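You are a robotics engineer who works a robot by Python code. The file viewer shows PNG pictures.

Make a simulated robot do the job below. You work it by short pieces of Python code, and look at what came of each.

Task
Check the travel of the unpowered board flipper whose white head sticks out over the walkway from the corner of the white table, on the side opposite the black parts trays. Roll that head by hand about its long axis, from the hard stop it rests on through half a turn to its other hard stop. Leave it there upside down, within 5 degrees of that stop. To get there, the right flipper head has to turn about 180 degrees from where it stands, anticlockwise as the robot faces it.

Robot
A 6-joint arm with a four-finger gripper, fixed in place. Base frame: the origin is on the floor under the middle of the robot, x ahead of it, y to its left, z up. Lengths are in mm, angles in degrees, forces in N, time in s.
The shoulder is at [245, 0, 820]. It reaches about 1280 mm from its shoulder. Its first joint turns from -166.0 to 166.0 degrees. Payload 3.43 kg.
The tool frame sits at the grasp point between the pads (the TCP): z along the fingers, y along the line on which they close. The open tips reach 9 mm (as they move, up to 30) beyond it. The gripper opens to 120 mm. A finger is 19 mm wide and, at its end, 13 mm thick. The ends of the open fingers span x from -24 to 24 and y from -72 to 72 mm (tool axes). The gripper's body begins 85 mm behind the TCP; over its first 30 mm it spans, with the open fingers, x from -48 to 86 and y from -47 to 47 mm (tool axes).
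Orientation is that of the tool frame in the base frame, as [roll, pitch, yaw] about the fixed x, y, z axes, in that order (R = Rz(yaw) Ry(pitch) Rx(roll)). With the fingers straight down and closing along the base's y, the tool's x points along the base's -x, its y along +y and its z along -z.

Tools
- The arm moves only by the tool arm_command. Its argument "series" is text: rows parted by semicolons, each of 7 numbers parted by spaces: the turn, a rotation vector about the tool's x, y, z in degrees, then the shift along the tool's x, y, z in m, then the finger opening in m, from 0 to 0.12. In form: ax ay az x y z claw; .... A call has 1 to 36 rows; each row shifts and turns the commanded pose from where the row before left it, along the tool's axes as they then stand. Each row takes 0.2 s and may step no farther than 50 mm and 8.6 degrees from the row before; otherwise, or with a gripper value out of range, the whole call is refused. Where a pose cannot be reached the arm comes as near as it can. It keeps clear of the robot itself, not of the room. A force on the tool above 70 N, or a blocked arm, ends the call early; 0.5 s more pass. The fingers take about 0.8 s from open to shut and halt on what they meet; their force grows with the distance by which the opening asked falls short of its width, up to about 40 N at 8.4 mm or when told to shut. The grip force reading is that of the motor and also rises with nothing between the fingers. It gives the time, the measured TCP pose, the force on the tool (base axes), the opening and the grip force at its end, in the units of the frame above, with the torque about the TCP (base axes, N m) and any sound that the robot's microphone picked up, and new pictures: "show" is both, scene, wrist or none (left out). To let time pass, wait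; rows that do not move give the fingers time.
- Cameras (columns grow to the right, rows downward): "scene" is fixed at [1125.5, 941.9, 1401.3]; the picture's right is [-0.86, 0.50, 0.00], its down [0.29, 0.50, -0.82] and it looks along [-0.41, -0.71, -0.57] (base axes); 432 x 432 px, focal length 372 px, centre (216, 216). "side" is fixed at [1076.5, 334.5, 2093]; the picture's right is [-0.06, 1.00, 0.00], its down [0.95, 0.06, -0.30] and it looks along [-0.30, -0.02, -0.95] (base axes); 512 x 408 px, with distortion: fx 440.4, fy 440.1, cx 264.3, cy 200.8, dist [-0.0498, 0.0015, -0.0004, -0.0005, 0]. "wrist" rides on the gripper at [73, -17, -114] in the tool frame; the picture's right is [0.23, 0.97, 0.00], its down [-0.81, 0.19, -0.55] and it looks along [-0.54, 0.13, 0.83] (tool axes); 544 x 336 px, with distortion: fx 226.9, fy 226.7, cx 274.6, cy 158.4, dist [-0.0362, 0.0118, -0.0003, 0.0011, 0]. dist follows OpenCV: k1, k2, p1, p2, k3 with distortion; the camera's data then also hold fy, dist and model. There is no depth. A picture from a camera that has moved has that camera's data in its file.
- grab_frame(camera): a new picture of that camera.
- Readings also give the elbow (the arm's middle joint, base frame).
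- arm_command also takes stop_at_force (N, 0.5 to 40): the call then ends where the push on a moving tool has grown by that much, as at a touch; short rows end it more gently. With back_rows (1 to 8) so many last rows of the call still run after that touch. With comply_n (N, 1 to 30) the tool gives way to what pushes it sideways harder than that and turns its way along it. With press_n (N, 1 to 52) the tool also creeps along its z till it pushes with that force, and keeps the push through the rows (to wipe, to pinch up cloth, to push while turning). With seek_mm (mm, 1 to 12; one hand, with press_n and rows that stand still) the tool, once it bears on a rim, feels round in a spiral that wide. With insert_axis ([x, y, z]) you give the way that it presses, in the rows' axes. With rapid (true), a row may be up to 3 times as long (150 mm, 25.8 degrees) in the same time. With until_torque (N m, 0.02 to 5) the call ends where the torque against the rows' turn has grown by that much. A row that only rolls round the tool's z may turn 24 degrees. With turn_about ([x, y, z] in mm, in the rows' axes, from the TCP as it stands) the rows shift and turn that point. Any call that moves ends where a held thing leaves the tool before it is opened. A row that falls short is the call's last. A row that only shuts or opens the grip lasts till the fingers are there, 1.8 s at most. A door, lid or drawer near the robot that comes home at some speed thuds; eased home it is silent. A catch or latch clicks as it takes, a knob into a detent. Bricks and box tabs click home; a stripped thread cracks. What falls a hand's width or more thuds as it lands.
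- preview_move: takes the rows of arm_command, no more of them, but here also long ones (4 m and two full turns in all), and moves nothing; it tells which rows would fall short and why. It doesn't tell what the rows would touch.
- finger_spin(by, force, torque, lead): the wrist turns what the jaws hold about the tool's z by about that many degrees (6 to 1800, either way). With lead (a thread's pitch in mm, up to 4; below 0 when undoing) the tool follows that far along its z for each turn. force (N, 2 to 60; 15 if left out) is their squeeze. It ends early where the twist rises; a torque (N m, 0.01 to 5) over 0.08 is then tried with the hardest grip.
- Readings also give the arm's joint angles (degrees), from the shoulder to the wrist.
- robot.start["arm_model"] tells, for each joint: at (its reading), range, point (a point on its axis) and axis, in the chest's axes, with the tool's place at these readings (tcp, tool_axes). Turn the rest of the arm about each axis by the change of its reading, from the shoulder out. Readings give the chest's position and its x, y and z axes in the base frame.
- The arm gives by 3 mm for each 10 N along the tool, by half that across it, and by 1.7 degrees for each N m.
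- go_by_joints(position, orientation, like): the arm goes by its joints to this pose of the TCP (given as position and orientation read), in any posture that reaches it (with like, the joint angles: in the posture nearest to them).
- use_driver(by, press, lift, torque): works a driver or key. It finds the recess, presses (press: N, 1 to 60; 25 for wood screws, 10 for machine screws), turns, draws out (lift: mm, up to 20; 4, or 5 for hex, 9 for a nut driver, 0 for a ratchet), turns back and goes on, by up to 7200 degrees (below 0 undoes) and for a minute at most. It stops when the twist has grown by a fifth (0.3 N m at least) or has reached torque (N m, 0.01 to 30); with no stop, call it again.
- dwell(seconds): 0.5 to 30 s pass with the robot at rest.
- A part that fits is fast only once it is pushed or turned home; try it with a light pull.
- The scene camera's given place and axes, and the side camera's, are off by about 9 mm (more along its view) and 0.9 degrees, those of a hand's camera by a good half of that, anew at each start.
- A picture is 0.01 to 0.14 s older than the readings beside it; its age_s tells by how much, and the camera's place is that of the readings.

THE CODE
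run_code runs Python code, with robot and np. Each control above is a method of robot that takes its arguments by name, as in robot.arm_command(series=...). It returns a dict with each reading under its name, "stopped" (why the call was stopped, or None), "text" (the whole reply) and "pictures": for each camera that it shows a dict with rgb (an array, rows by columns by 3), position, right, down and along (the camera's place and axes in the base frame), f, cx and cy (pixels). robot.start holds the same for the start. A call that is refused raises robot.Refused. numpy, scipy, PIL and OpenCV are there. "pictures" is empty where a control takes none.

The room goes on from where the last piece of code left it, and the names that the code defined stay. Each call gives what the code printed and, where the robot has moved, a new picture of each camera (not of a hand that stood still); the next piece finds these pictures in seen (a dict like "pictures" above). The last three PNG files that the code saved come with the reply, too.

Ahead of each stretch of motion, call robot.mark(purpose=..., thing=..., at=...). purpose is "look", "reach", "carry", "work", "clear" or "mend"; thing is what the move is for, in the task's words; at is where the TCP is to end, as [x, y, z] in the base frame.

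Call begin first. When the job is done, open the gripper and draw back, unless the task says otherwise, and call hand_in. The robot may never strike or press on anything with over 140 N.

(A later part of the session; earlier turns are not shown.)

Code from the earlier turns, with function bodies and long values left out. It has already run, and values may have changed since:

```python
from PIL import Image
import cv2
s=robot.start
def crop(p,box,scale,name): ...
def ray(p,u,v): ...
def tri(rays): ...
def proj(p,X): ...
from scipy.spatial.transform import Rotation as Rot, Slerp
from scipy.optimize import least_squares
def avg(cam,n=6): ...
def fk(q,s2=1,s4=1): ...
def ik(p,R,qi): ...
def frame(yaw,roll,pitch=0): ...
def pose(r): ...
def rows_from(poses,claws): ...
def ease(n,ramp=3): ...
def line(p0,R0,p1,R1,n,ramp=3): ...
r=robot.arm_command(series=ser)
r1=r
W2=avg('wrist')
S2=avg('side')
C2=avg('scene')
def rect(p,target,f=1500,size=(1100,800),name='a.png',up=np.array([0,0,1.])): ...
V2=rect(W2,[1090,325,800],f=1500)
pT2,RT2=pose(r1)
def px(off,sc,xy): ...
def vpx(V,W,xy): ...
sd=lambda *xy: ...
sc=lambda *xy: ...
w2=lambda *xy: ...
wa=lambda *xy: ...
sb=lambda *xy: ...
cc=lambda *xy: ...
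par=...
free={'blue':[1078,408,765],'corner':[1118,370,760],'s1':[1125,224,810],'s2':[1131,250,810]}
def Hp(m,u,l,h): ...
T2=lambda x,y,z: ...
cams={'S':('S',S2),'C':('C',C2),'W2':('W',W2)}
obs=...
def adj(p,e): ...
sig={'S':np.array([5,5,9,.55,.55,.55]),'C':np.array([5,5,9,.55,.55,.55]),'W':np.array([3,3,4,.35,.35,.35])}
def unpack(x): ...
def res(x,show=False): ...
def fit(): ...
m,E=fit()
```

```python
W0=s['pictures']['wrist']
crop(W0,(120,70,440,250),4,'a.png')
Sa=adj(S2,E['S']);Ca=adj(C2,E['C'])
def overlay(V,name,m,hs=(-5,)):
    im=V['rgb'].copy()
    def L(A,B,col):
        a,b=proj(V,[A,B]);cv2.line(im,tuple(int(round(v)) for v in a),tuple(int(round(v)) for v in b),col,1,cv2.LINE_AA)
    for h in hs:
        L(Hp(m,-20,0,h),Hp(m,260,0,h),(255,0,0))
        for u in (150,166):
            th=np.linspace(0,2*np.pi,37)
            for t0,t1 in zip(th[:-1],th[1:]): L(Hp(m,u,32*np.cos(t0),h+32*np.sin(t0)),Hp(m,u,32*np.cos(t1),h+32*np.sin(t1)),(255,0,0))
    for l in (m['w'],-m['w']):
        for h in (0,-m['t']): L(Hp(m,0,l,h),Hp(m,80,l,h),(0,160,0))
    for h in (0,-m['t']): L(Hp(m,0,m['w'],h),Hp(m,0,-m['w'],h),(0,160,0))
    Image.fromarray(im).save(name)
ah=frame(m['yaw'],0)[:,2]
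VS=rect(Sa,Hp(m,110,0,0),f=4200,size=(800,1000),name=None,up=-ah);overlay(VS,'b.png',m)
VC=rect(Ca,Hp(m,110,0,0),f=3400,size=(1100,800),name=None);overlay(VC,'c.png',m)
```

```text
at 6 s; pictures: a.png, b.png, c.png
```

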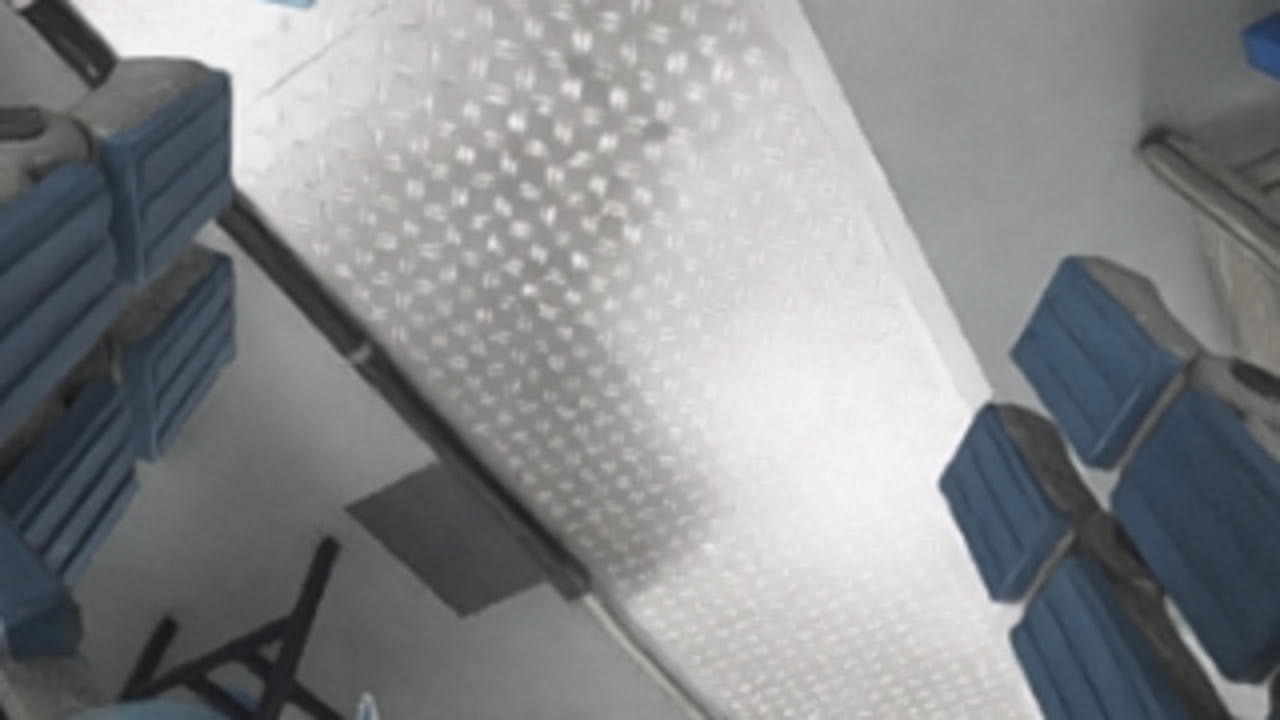

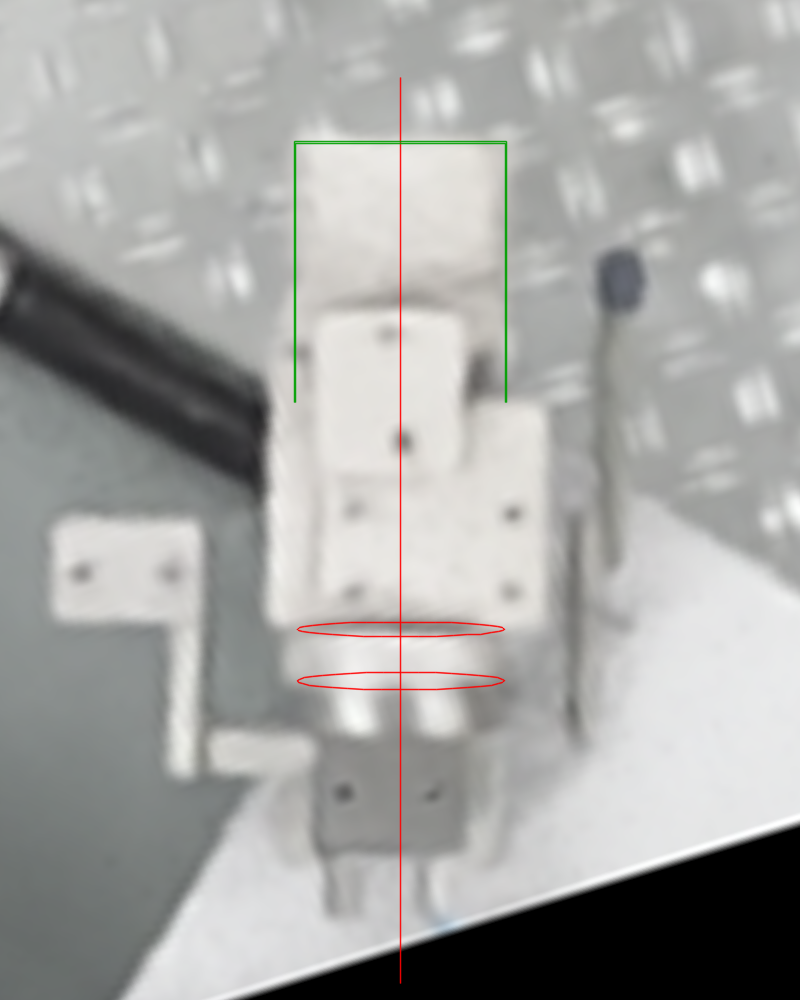

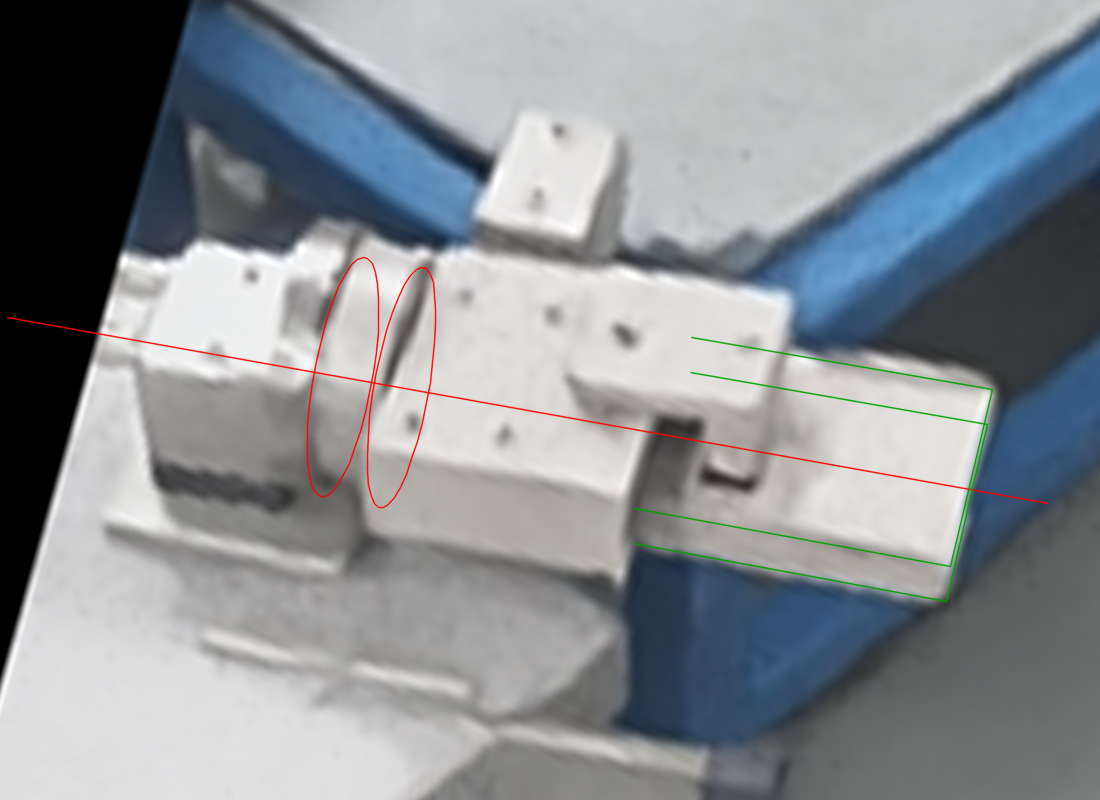

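```python
pT0,RT0=pose(s);T0=lambda x,y,z:pT0+RT0@np.array([x,y,z])
cams['W0']=('W',W0);w0=lambda *xy:px((120,70),4,xy)
par['zt0']=(8.5,1)
for sx,k,sy,xy in [(1,'xo',1,(1068,257)),(1,'xi',1,(1011,354)),(-1,'xi',1,(988,403)),(-1,'xo',1,(938,486)),(1,'xo',-1,(230,71)),(1,'xi',-1,(232,200)),(-1,'xi',-1,(234,257)),(-1,'xo',-1,(235,357))]:
    obs.append((lambda m,sx=sx,k=k,sy=sy:T0(sx*m[k],sy*59.8,m['zt0']),{'W0':w0(*xy)}))
obs[9]=(obs[9][0],{'C':obs[9][1]['C']})
m,E=fit()
yaw=-14.8
Rg=frame(yaw,90);a=Rg[:,2]
grasp=Hp(m,8,0,-m['t']/2+14)
pre2=grasp-55*a
print(grasp,pre2)
path=line(*pose(r),pre2,Rg,14,2)
ser=rows_from(path,np.linspace(0.080,0.088,15)[1:])
print(robot.preview_move(series=ser)['text'])
pp=[pose(r),(pre2,Rg),(grasp,Rg),(grasp,frame(yaw,0)),(grasp-np.array([0,0,28]),frame(yaw,-100))]
print(robot.preview_move(series=rows_from(pp,[.088]*4))['text'])
```

```text
9 C [0.5 1.5]
13 C [-0.1 -1. ]
13 S [-1.1 -0.2]
25 W2 [1.2 0. ]
28 W2 [-0.5 -1. ]
30 W2 [-0.4 -1.5]
38 W0 [0.9 1.1]
ox=1020.7±1.6, oy=340.8±0.7, oz=798.8±0.6, yaw=-14.4±0.7, roll=-0.2±0.5, w=32.4±0.4, t=12.6±0.7, uc=51.9±1.1, wc=21.4±0.4, lc=-2.7±0.8, hc=28.4±0.8, hcb=4.0±1.0, ub0=79.8±1.3, ub1=146.0±1.4, wb=35.6±1.2, lb=8.0±1.6, hb=16.5±1.1, hbb=-14.4±2.0, zt=21.1±1.1, xo=23.0±0.2, xi=4.6±0.2, us1=58.8±1.4, us2=90.8±1.5, ua=112.9±1.3, ub=137.0±1.4, ws=23.7±0.8, uh=197.7±1.8, wh=14.4±1.0, hh=6.5±2.6, lh=-4.4±2.5, zt0=8.4±1.0
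{'blue': array([1079. ,  398.5,  754.2]), 'corner': array([1108.3,  346.5,  748.8]), 's1': array([1124.3,  212.8,  806.2]), 's2': array([1130.5,  238.8,  803.5])} {'S': array([-1.93,  1.42,  3.81, -0.26, -0.18,  0.77]), 'C': array([ 2.86, -2.85, -6.84, -0.16,  0.56,  0.01]), 'W': array([-2.04,  1.43,  7.  , -0.22, -0.05,  0.3 ])}
[1028.4246183   338.80338272  806.49495182] [975.24933193 352.8528994  806.49495182]
every row is in reach
every row is in reach
at 6 s; pictures: scene, wrist, side
```

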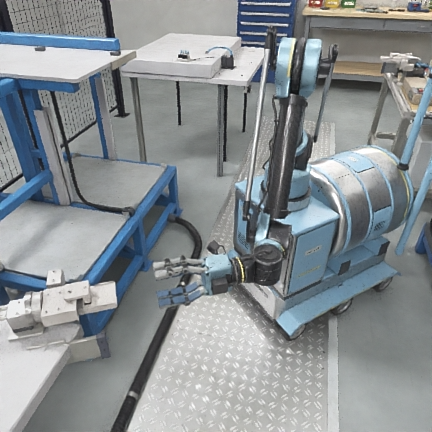

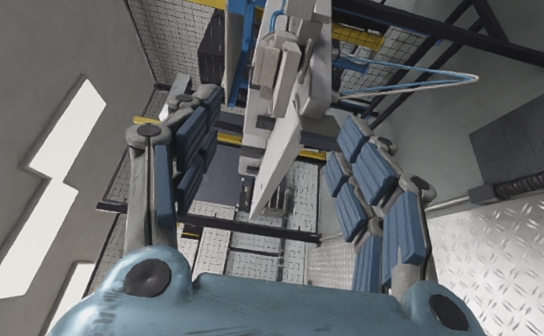

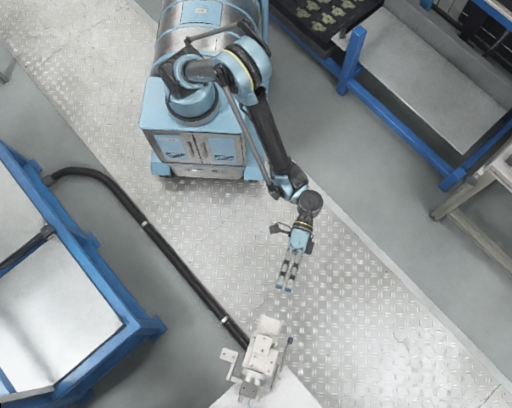

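```python
robot.mark(purpose="reach",thing="right flipper head",at=[float(v) for v in grasp.round()])
r=robot.arm_command(series=ser);print(r['text'])
r3=r
W3=avg('wrist');S3=avg('side');C3=avg('scene')
Wa=adj(W3,E['W']);Sa=adj(S3,E['S']);Ca=adj(C3,E['C'])
V3=rect(Wa,Hp(m,20,0,-5),f=1200,size=(1100,800),name=None);overlay(V3,'a.png',m)
VS3=rect(Sa,Hp(m,50,0,0),f=3600,size=(800,1000),name=None,up=-ah);overlay(VS3,'b.png',m)
VC3=rect(Ca,Hp(m,30,0,0),f=3000,size=(1100,800),name=None);overlay(VC3,'c.png',m)
```

```text
t: 8.9
position: [974.1, 353.0, 808.8]
orientation: [-166.4, 89.9, 178.3]
wrist_force: [1.1, 0.2, -0.8]
wrist_torque: [0.0, 0.04, 0.05]
gripper_width: 87.5
gripper_force: 0.2
joint angles: [-39.5, 41.0, 0.0, 150.7, -89.7, 54.8, 90.3]
elbow: [497.4, 210.9, 1195.4]
joints allow a turn about the tool's z of: [80.0, -260.0]
chest position: [244.4, 6.2, 821.8]
chest axes: [[1.0, 0.0002, 0.0003], [-0.0002, 1.0, -0.009], [-0.0003, 0.009, 1.0]]
at 9 s; pictures: scene, wrist, side, a.png, b.png, c.png
```

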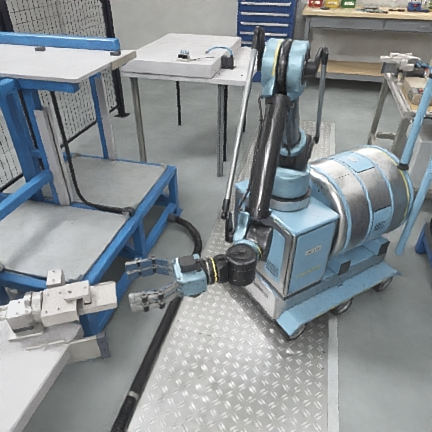

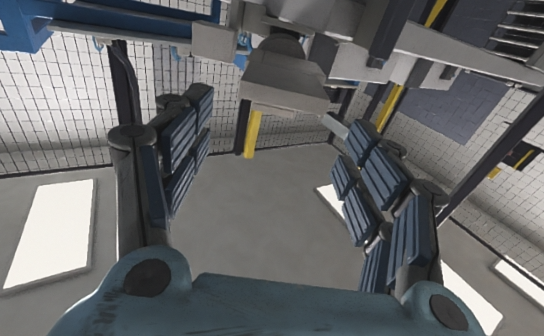

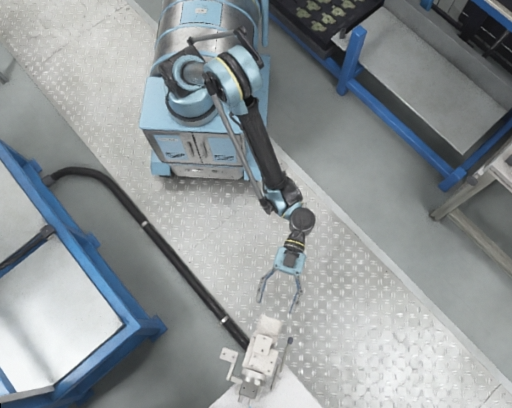

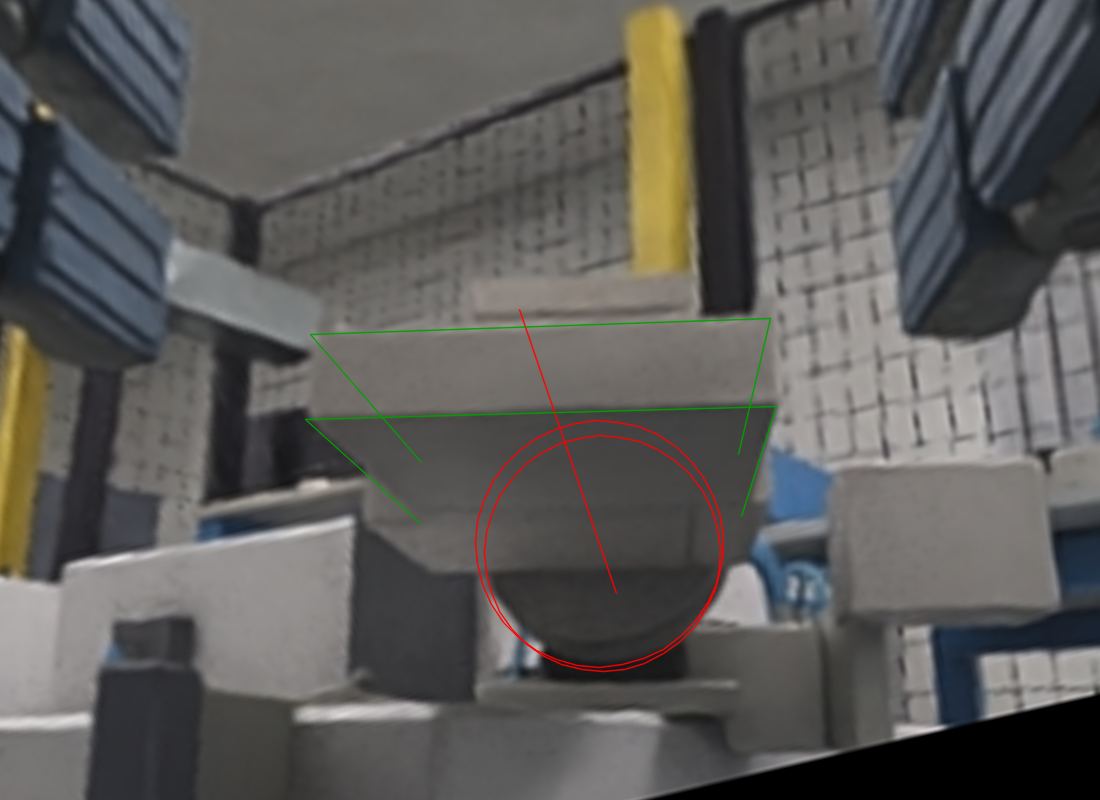

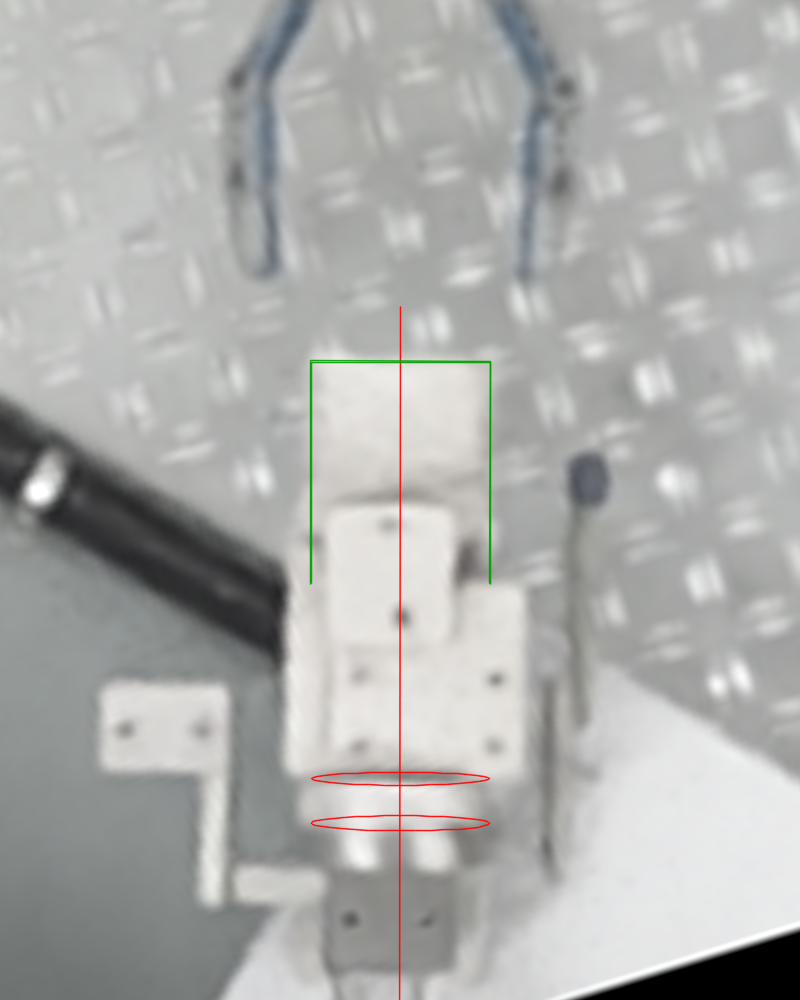

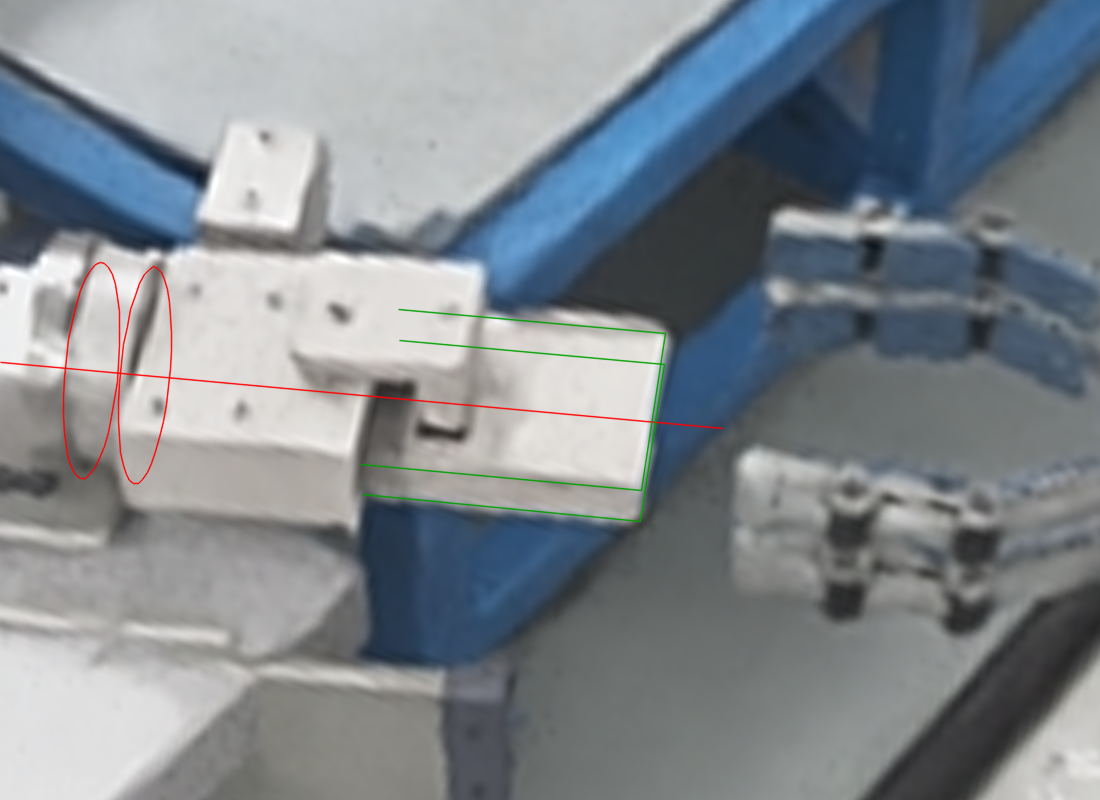

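```python
VD=rect(Wa,Hp(m,150,0,-10),f=2600,size=(1000,800),name=None)
g=VD['rgb'].astype(float);g=((g-20)/110).clip(0,1)**0.7*255
Image.fromarray(g.astype(np.uint8)).save('a.png')
VSD=rect(Sa,Hp(m,160,0,0),f=8000,size=(900,800),name=None,up=-ah)
g=((VSD['rgb'].astype(float)-100)/150).clip(0,1)*255;Image.fromarray(g.astype(np.uint8)).save('b.png')
VCD=rect(Ca,Hp(m,160,0,0),f=6000,size=(900,800),name='c.png')
```

```text
at 9 s; pictures: a.png, b.png, c.png
```

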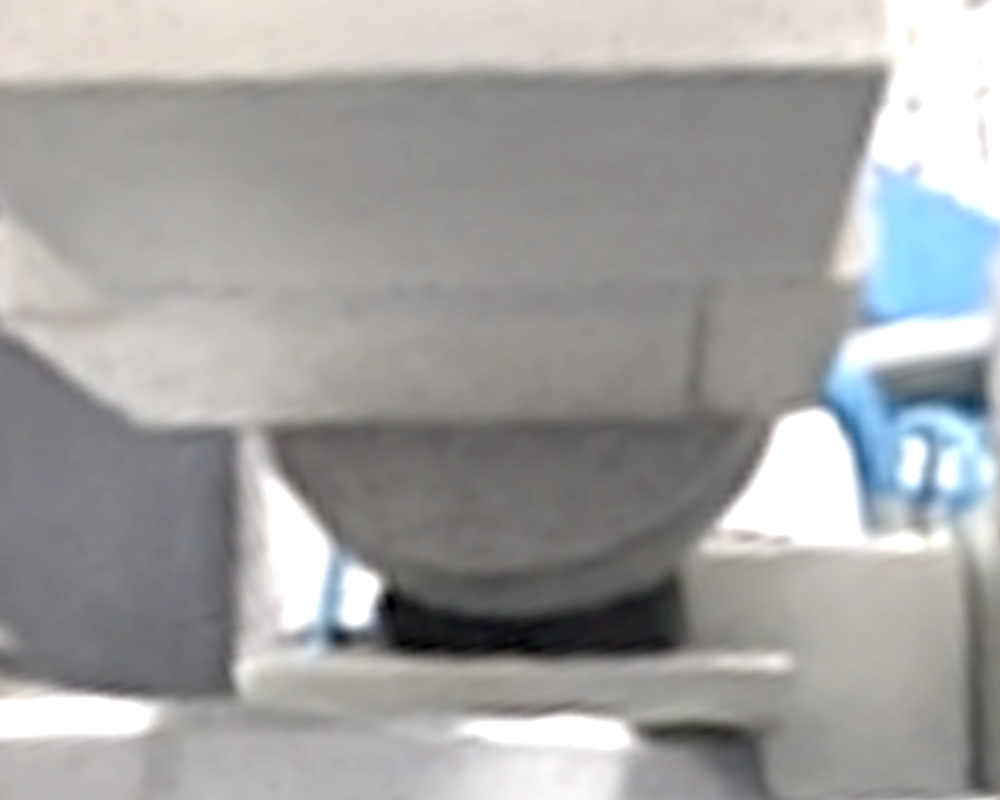

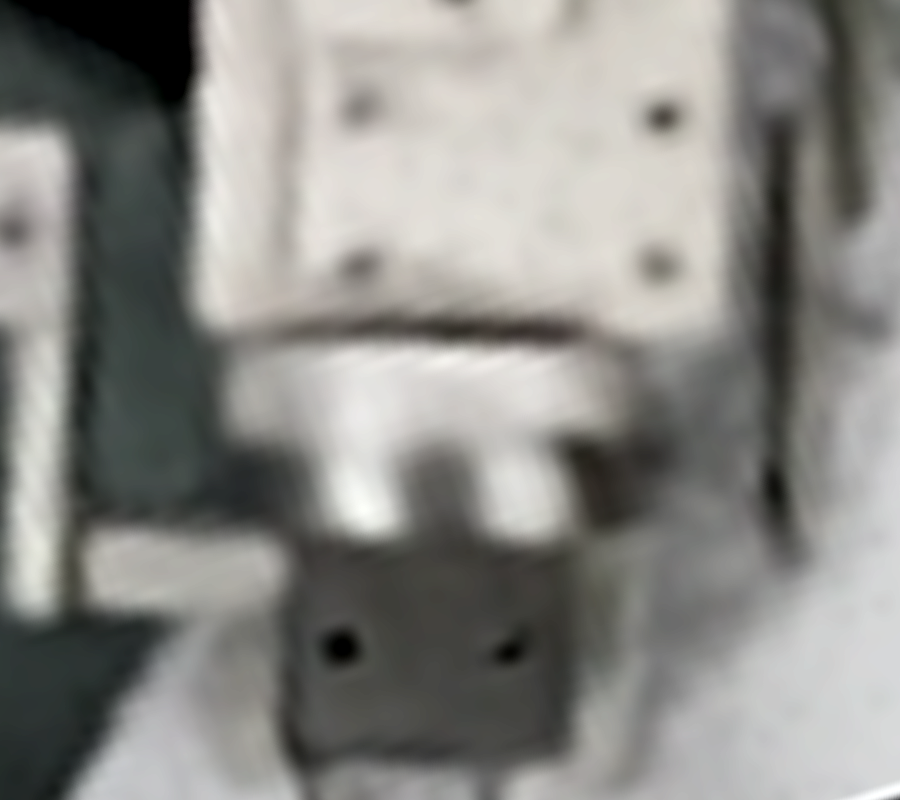

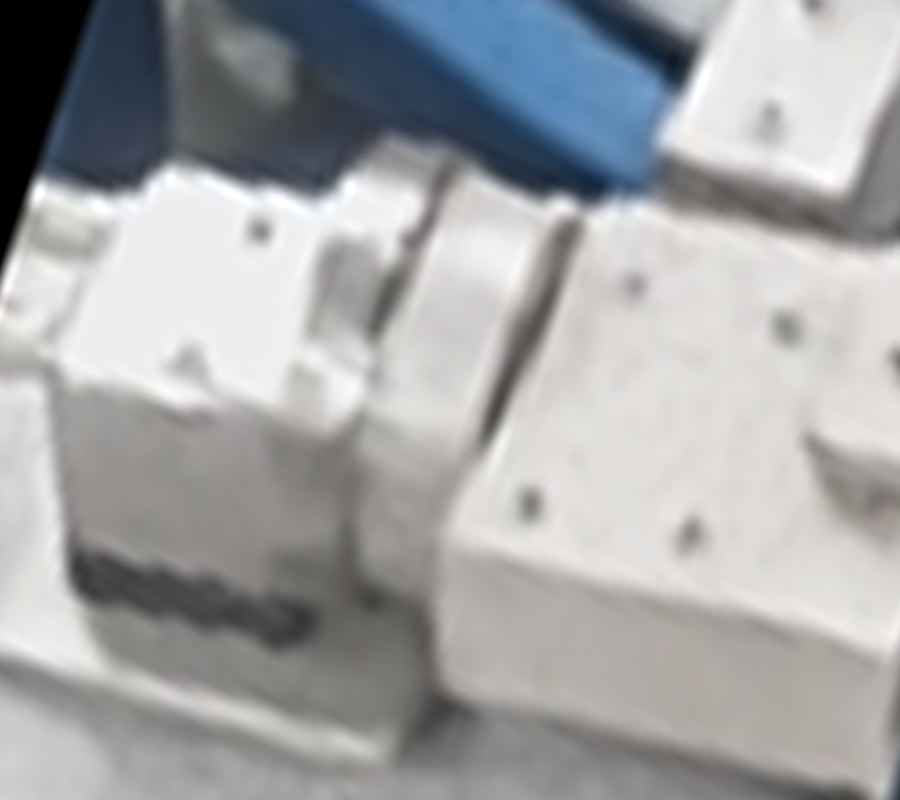

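```python
yaw=-14.6
Rg=frame(yaw,90);a=Rg[:,2]
grasp=Hp(m,10,0,-m['t']/2+14)
robot.mark(purpose="reach",thing="right flipper head",at=[float(v) for v in grasp.round()])
path=line(*pose(r),grasp,Rg,6,2)
ser=rows_from(path,np.linspace(0.088,0.078,7)[1:])+'; 0 0 0 0 0 0 0.052; 0 0 0 0 0 0 0.052; 0 0 0 0 0 0 0.052'
r=robot.arm_command(series=ser);print(r['text'],grasp)
r4=r
W4=avg('wrist',3);S4=avg('side',3);C4=avg('scene',3)
crop(W4,(0,0,544,336),2.2,'a.png')
rect(adj(S4,E['S']),Hp(m,50,0,0),f=3600,size=(800,900),name='b.png',up=-ah)
rect(adj(C4,E['C']),Hp(m,30,0,0),f=3000,size=(1100,700),name='c.png');
```

```text
t: 11.4
position: [1032.1, 338.4, 806.1]
orientation: [-33.5, 89.9, -47.8]
wrist_force: [-0.2, -0.4, 0.6]
mean force: [0.49, 1.29, 0.12]
wrist_torque: [0.02, 0.0, -0.73]
gripper_width: 68.2
gripper_force: 40.2
joint angles: [-35.3, 43.4, 0.0, 148.2, -90.0, 49.6, 90.4]
elbow: [524.3, 197.6, 1183.1]
joints allow a turn about the tool's z of: [80.0, -260.0]
chest position: [244.5, 6.3, 821.8]
chest axes: [[1.0, 0.0002, 0.0002], [-0.0002, 1.0, -0.009], [-0.0002, 0.009, 1.0]] [1030.36138746  338.30445864  806.49495182]
at 11 s; pictures: scene, wrist, side, a.png, b.png, c.png
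```

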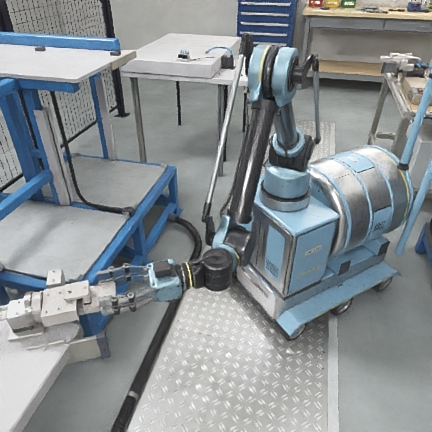

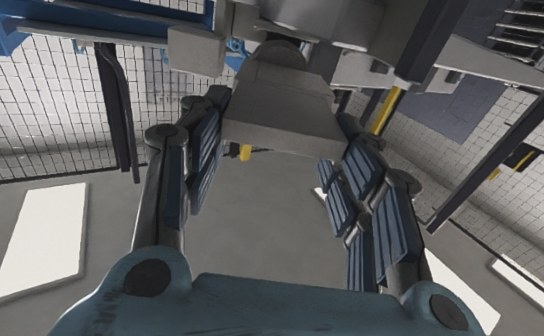

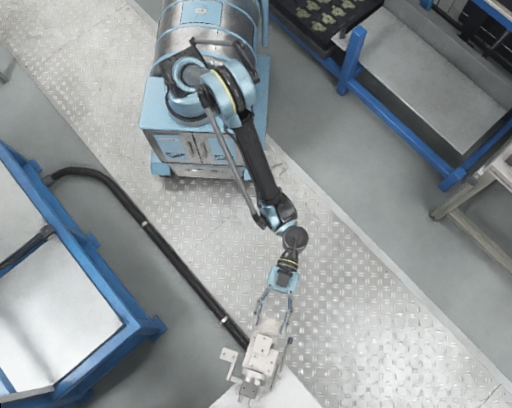

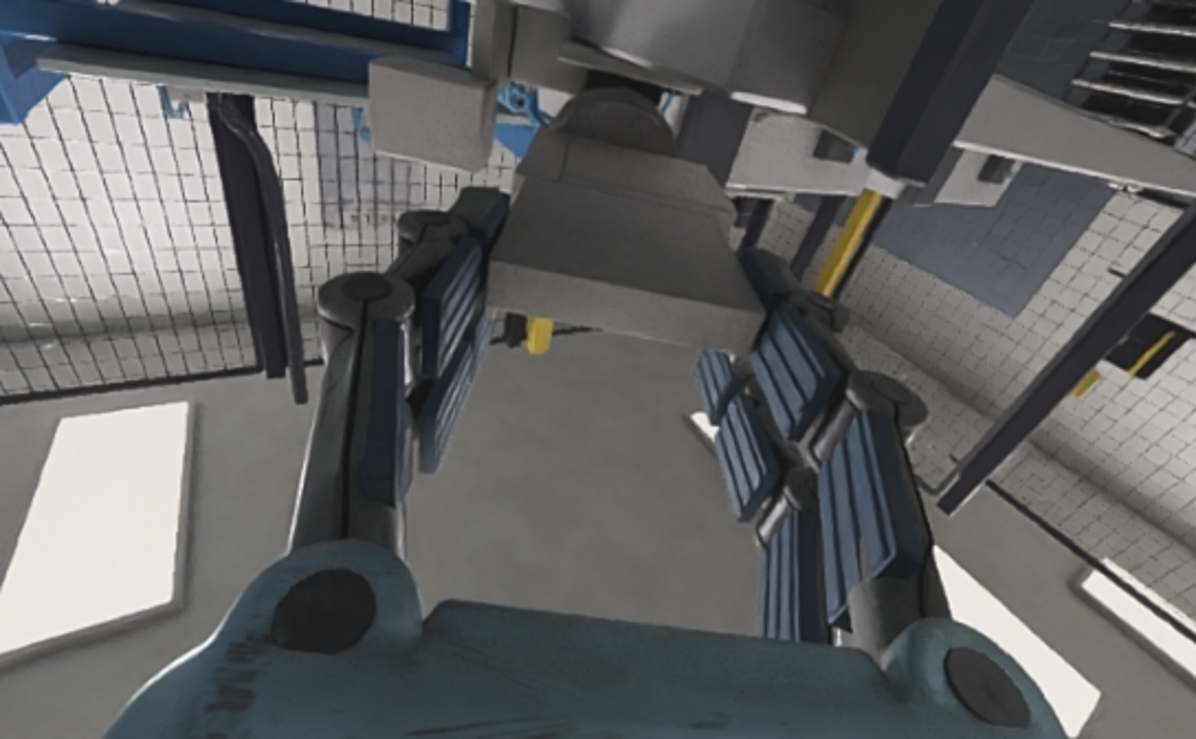

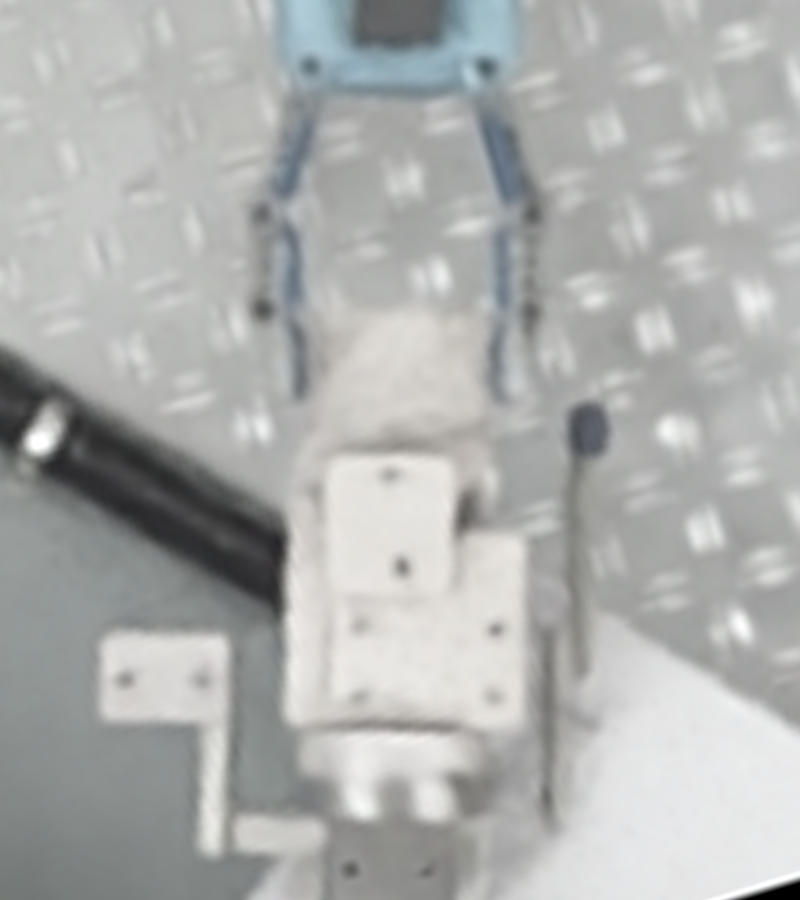

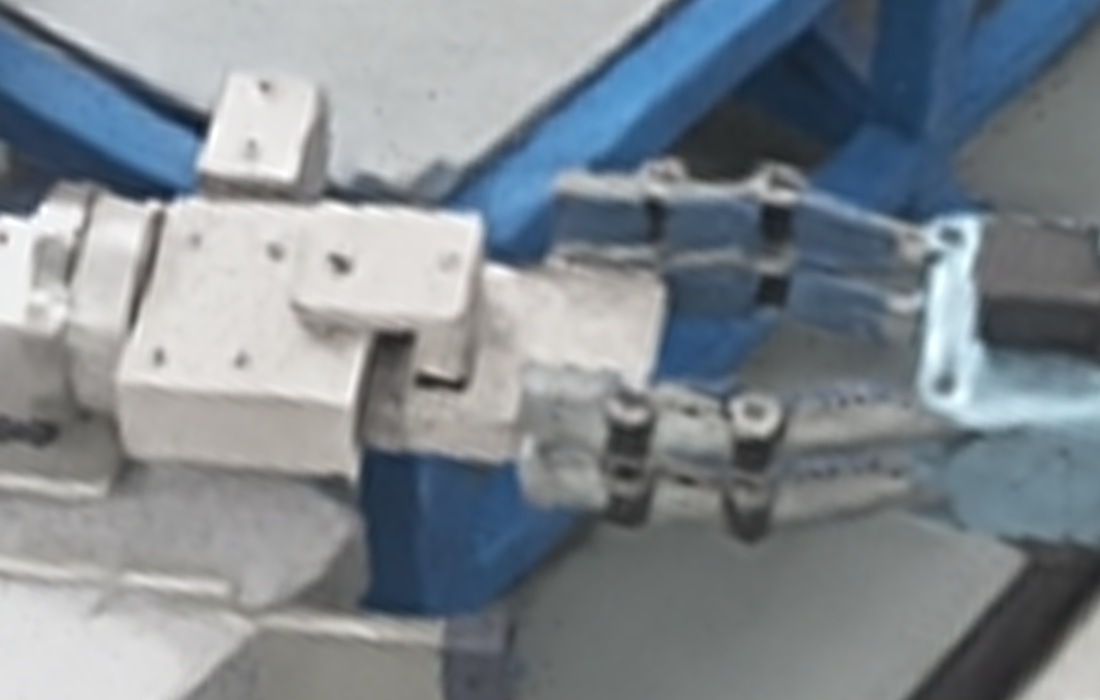

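```python
yaw=-15.0;a=frame(yaw,0)[:,2]
pG,RG=pose(r4)
A=Hp(m,10,-0.5,1.0)
def rollang(r):
    R=pose(r)[1];F=frame(yaw,0);x=F.T@R[:,0];return np.degrees(np.arctan2(x[1],x[0]))
def turn_path(p,R,ang,n,ramp=2,dp=np.zeros(3),dr=np.zeros(3)):
    out=[]
    for u in ease(n,ramp):
        Q=Rot.from_rotvec(a*np.radians(ang*u)).as_matrix();k=min(1,2*u)
        out.append((A+Q@(p+k*dp-A),Q@Rot.from_rotvec(k*dr,degrees=True).as_matrix()@R))
    return out
endp=A+Rot.from_rotvec(-a*np.pi).apply(pG-A)
robot.mark(purpose="work",thing="right flipper head",at=[float(v) for v in endp.round()])
dr=np.degrees(np.cross(RG[:,2],a));print(dr,rollang(r4))
path=turn_path(pG,RG,-50,8,2,dr=dr)
r=robot.arm_command(series=rows_from(path,[0.052]*8),until_torque=1.5);print(r['text']);r5=r
print(rollang(r),np.array(r['wrist_torque'])@a,path[-1][0])
```

```text
[ 0.02158254  0.08054714 -0.70002201] 89.94582914010809
t: 13.3
position: [1032.5, 342.4, 804.6]
orientation: [-89.7, 40.1, -104.5]
wrist_force: [-1.2, 1.4, 6.4]
wrist_torque: [-0.15, -0.75, -0.39]
gripper_width: 68.2
gripper_force: 39.9
joint angles: [-35.7, 43.9, 0.0, 147.9, -90.1, 50.4, 40.7]
elbow: [526.6, 200.0, 1182.5]
joints allow a turn about the tool's z of: [130.0, -210.0]
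chest position: [244.4, 6.2, 821.8]
chest axes: [[1.0, 0.0002, 0.0003], [-0.0002, 1.0, -0.009], [-0.0003, 0.009, 1.0]]
40.10107493039563 0.0492254098835303 [1033.24895833  342.68797085  803.04093091]
at 13 s; pictures: scene, wrist, side
```

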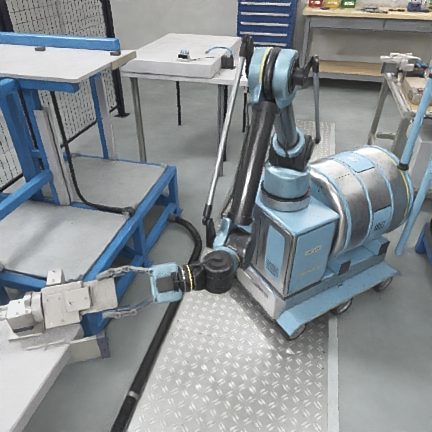

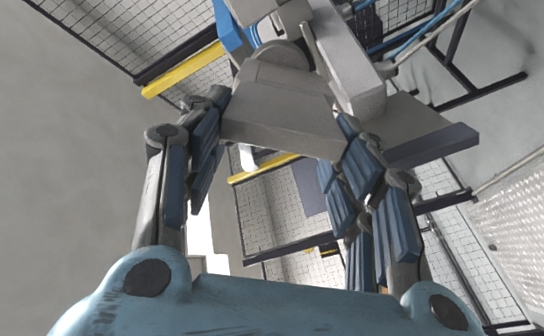

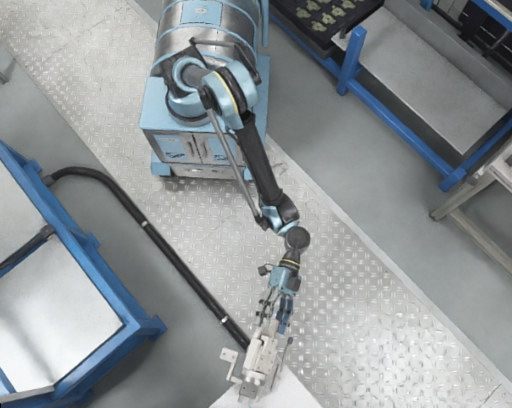

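```python
pc,Rc=path[-1]
A=Hp(m,10,0.6,1.5)
path=turn_path(pc,Rc,-115,16,1,dp=np.array([0,0,1.0]))
r=robot.arm_command(series=rows_from(path,[0.052]*16),until_torque=1.0);print(r['text']);r6=r
print(rollang(r),np.array(r['wrist_torque'])@a,path[-1][0])
if r['stopped'] is None and np.linalg.norm(r['wrist_force'])<20:
    pc,Rc=path[-1]
    path=turn_path(pc,Rc,-21,14,0)
    r=robot.arm_command(series=rows_from(path,[0.052]*14),until_torque=0.35);print(r['text']);r7=r
    print(rollang(r),np.array(r['wrist_torque'])@a,path[-1][0])
W5=avg('wrist',3);S5=avg('side',3);C5=avg('scene',3)
crop(W5,(0,0,544,336),2.2,'a.png')
rect(adj(S5,E['S']),Hp(m,50,0,0),f=3600,size=(800,900),name='b.png',up=-ah)
rect(adj(C5,E['C']),Hp(m,30,0,0),f=3000,size=(1100,700),name='c.png');
```

```text
t: 16.9
position: [1031.6, 340.1, 793.4]
orientation: [-89.5, -75.2, -105.5]
wrist_force: [-1.7, 0.4, 0.3]
wrist_torque: [0.06, -0.15, 0.7]
gripper_width: 68.2
gripper_force: 39.7
joint angles: [-35.7, 44.8, 0.0, 148.9, -90.0, 50.7, -74.7]
elbow: [531.3, 204.8, 1172.8]
joints allow a turn about the tool's z of: [240.0, -90.0]
chest position: [244.4, 6.2, 821.8]
chest axes: [[1.0, 0.0001, 0.0002], [-0.0001, 1.0, -0.009], [-0.0002, 0.009, 1.0]]
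-75.20053880491218 0.09677840634272221 [1032.50521666  339.91228915  794.74334466]
t: 19.6
position: [1030.6, 339.1, 794.2]
orientation: [47.9, -89.8, 117.7]
wrist_force: [-1.0, 0.4, 1.7]
wrist_torque: [0.07, -0.08, -0.7]
gripper_width: 68.2
gripper_force: 40.3
joint angles: [-35.4, 44.6, 0.0, 149.2, -90.0, 49.9, -89.7]
elbow: [530.1, 203.0, 1176.3]
joints allow a turn about the tool's z of: [260.0, -80.0]
chest position: [244.4, 6.2, 821.8]
chest axes: [[1.0, 0.0001, 0.0002], [-0.0001, 1.0, -0.009], [-0.0002, 0.009, 1.0]]
stopped in row 12: the torque grew by the amount asked; the commanded pose is now the measured one
-90.14698319358203 0.08832033144843644 [1031.96291706  337.8883995   794.56646934]
at 20 s; pictures: scene, wrist, side, a.png, b.png, c.png
```

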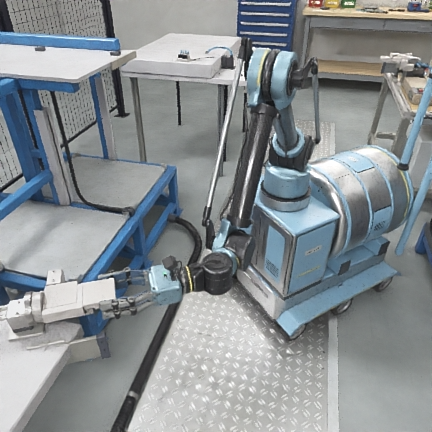

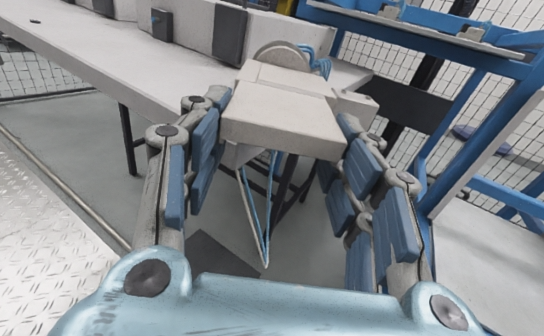

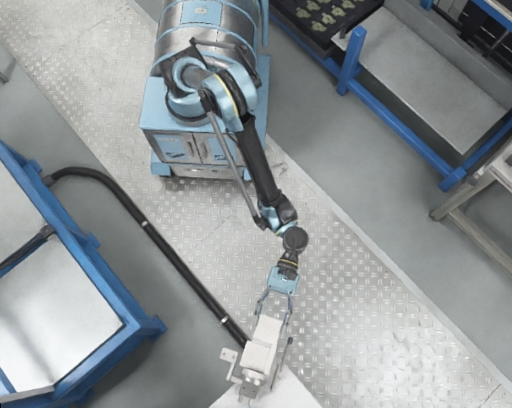

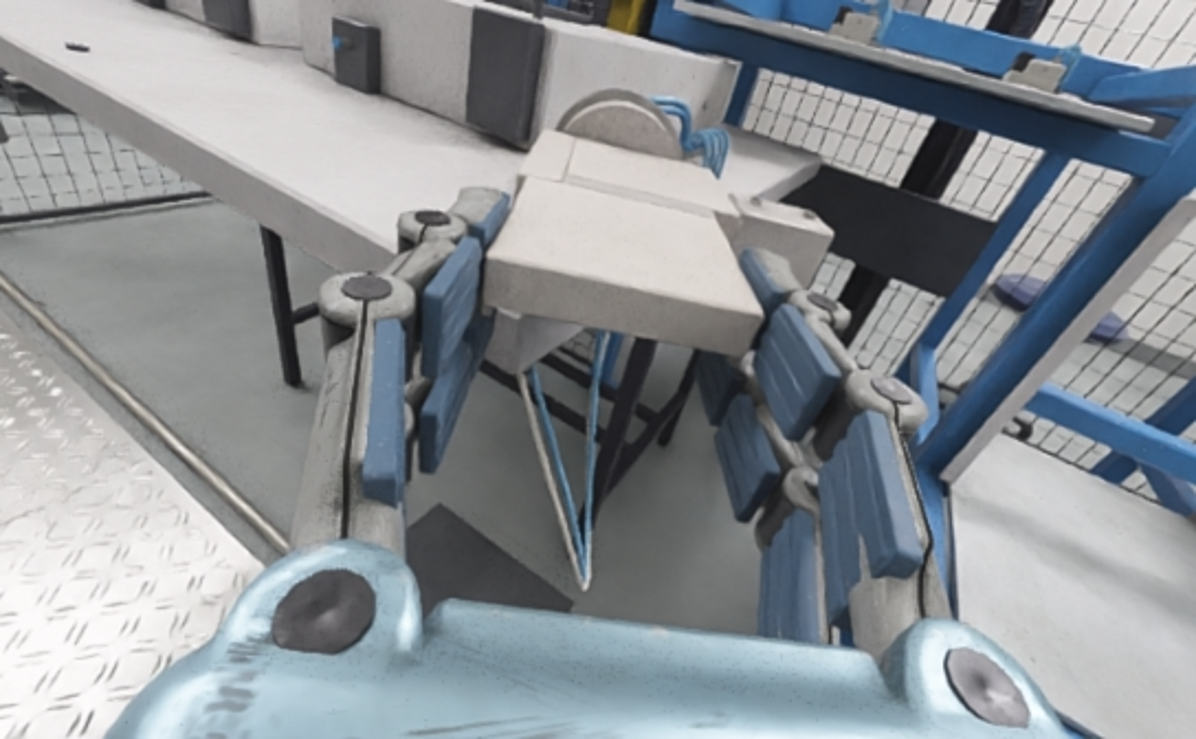

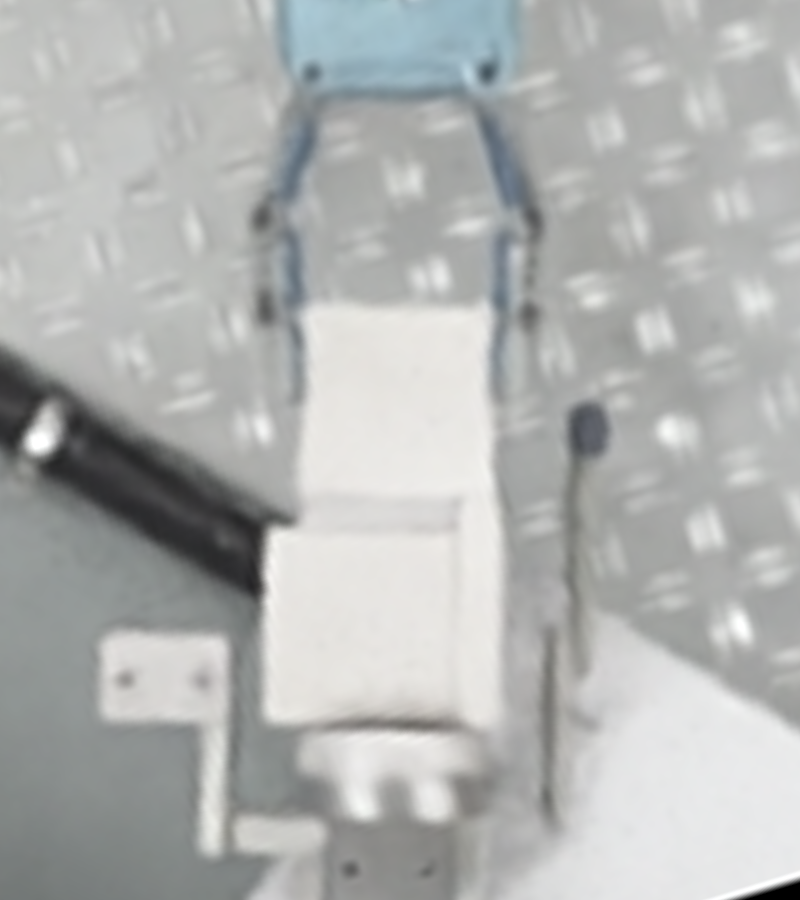

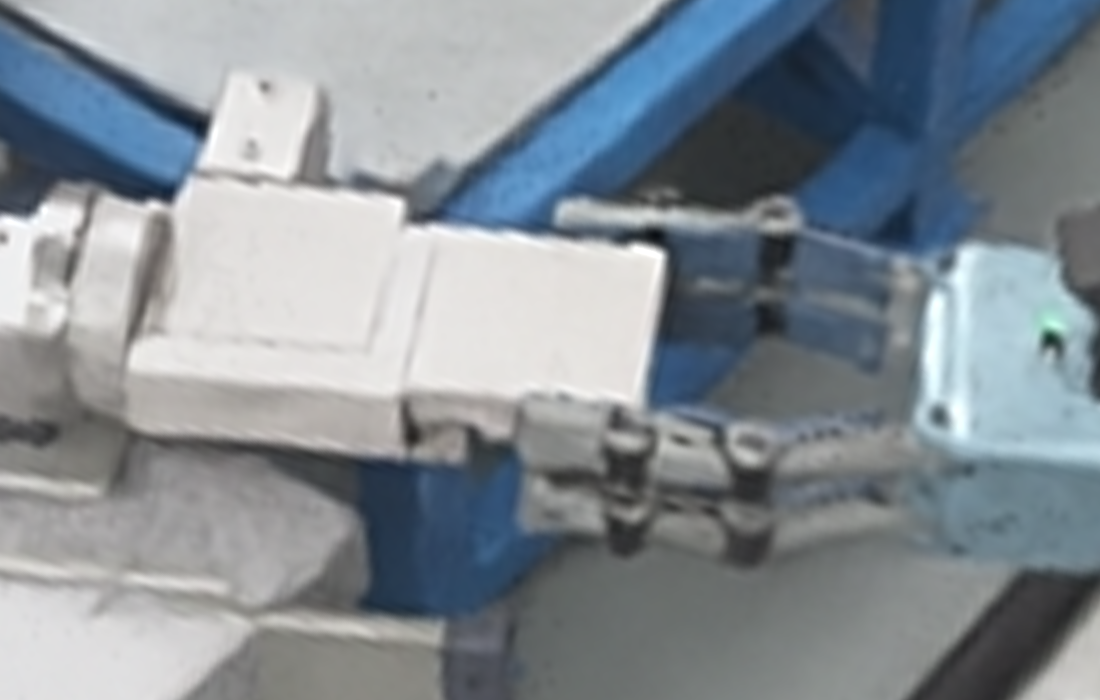

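```python
p,R=pose(r);back=p-140*a
robot.mark(purpose="clear",thing="right flipper head",at=[float(v) for v in back.round()])
path=line(p,R,back,R,8,3)
ser='0 0 0 0 0 0 0.084; '+rows_from(path,[0.084,0.084,0.086,0.094,0.104,0.114,0.12,0.12])
r=robot.arm_command(series=ser);print(r['text']);r8=r
W6=avg('wrist',4);S6=avg('side',4);C6=avg('scene',4)
m2=dict(m);m2['ox'],m2['oy'],m2['oz']=Hp(m,0,1.0,3.0);m2['roll']=180+m['roll'];m2['yaw']=-15
V6=rect(adj(W6,E['W']),Hp(m,40,0,0),f=1800,size=(1100,700),name=None);overlay(V6,'a.png',m2,hs=())
V=rect(adj(S6,E['S']),Hp(m,80,0,0),f=3600,size=(800,900),name=None,up=-ah);overlay(V,'b.png',m2,hs=())
V=rect(adj(C6,E['C']),Hp(m,70,0,0),f=3000,size=(1100,700),name=None);overlay(V,'c.png',m2,hs=())
```

```text
t: 22.0
position: [895.6, 374.7, 794.6]
orientation: [81.7, -89.7, 83.7]
wrist_force: [0.7, 0.9, 0.4]
wrist_torque: [-0.01, -0.03, 0.01]
gripper_width: 119.9
gripper_force: 0.1
joint angles: [-45.9, 40.0, 0.0, 156.4, -89.9, 60.4, -89.8]
elbow: [467.9, 229.1, 1203.8]
joints allow a turn about the tool's z of: [260.0, -80.0]
chest position: [244.4, 6.2, 821.8]
chest axes: [[1.0, 0.0001, 0.0003], [-0.0001, 1.0, -0.009], [-0.0003, 0.009, 1.0]]
at 22 s; pictures: scene, wrist, side, a.png, b.png, c.png
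```

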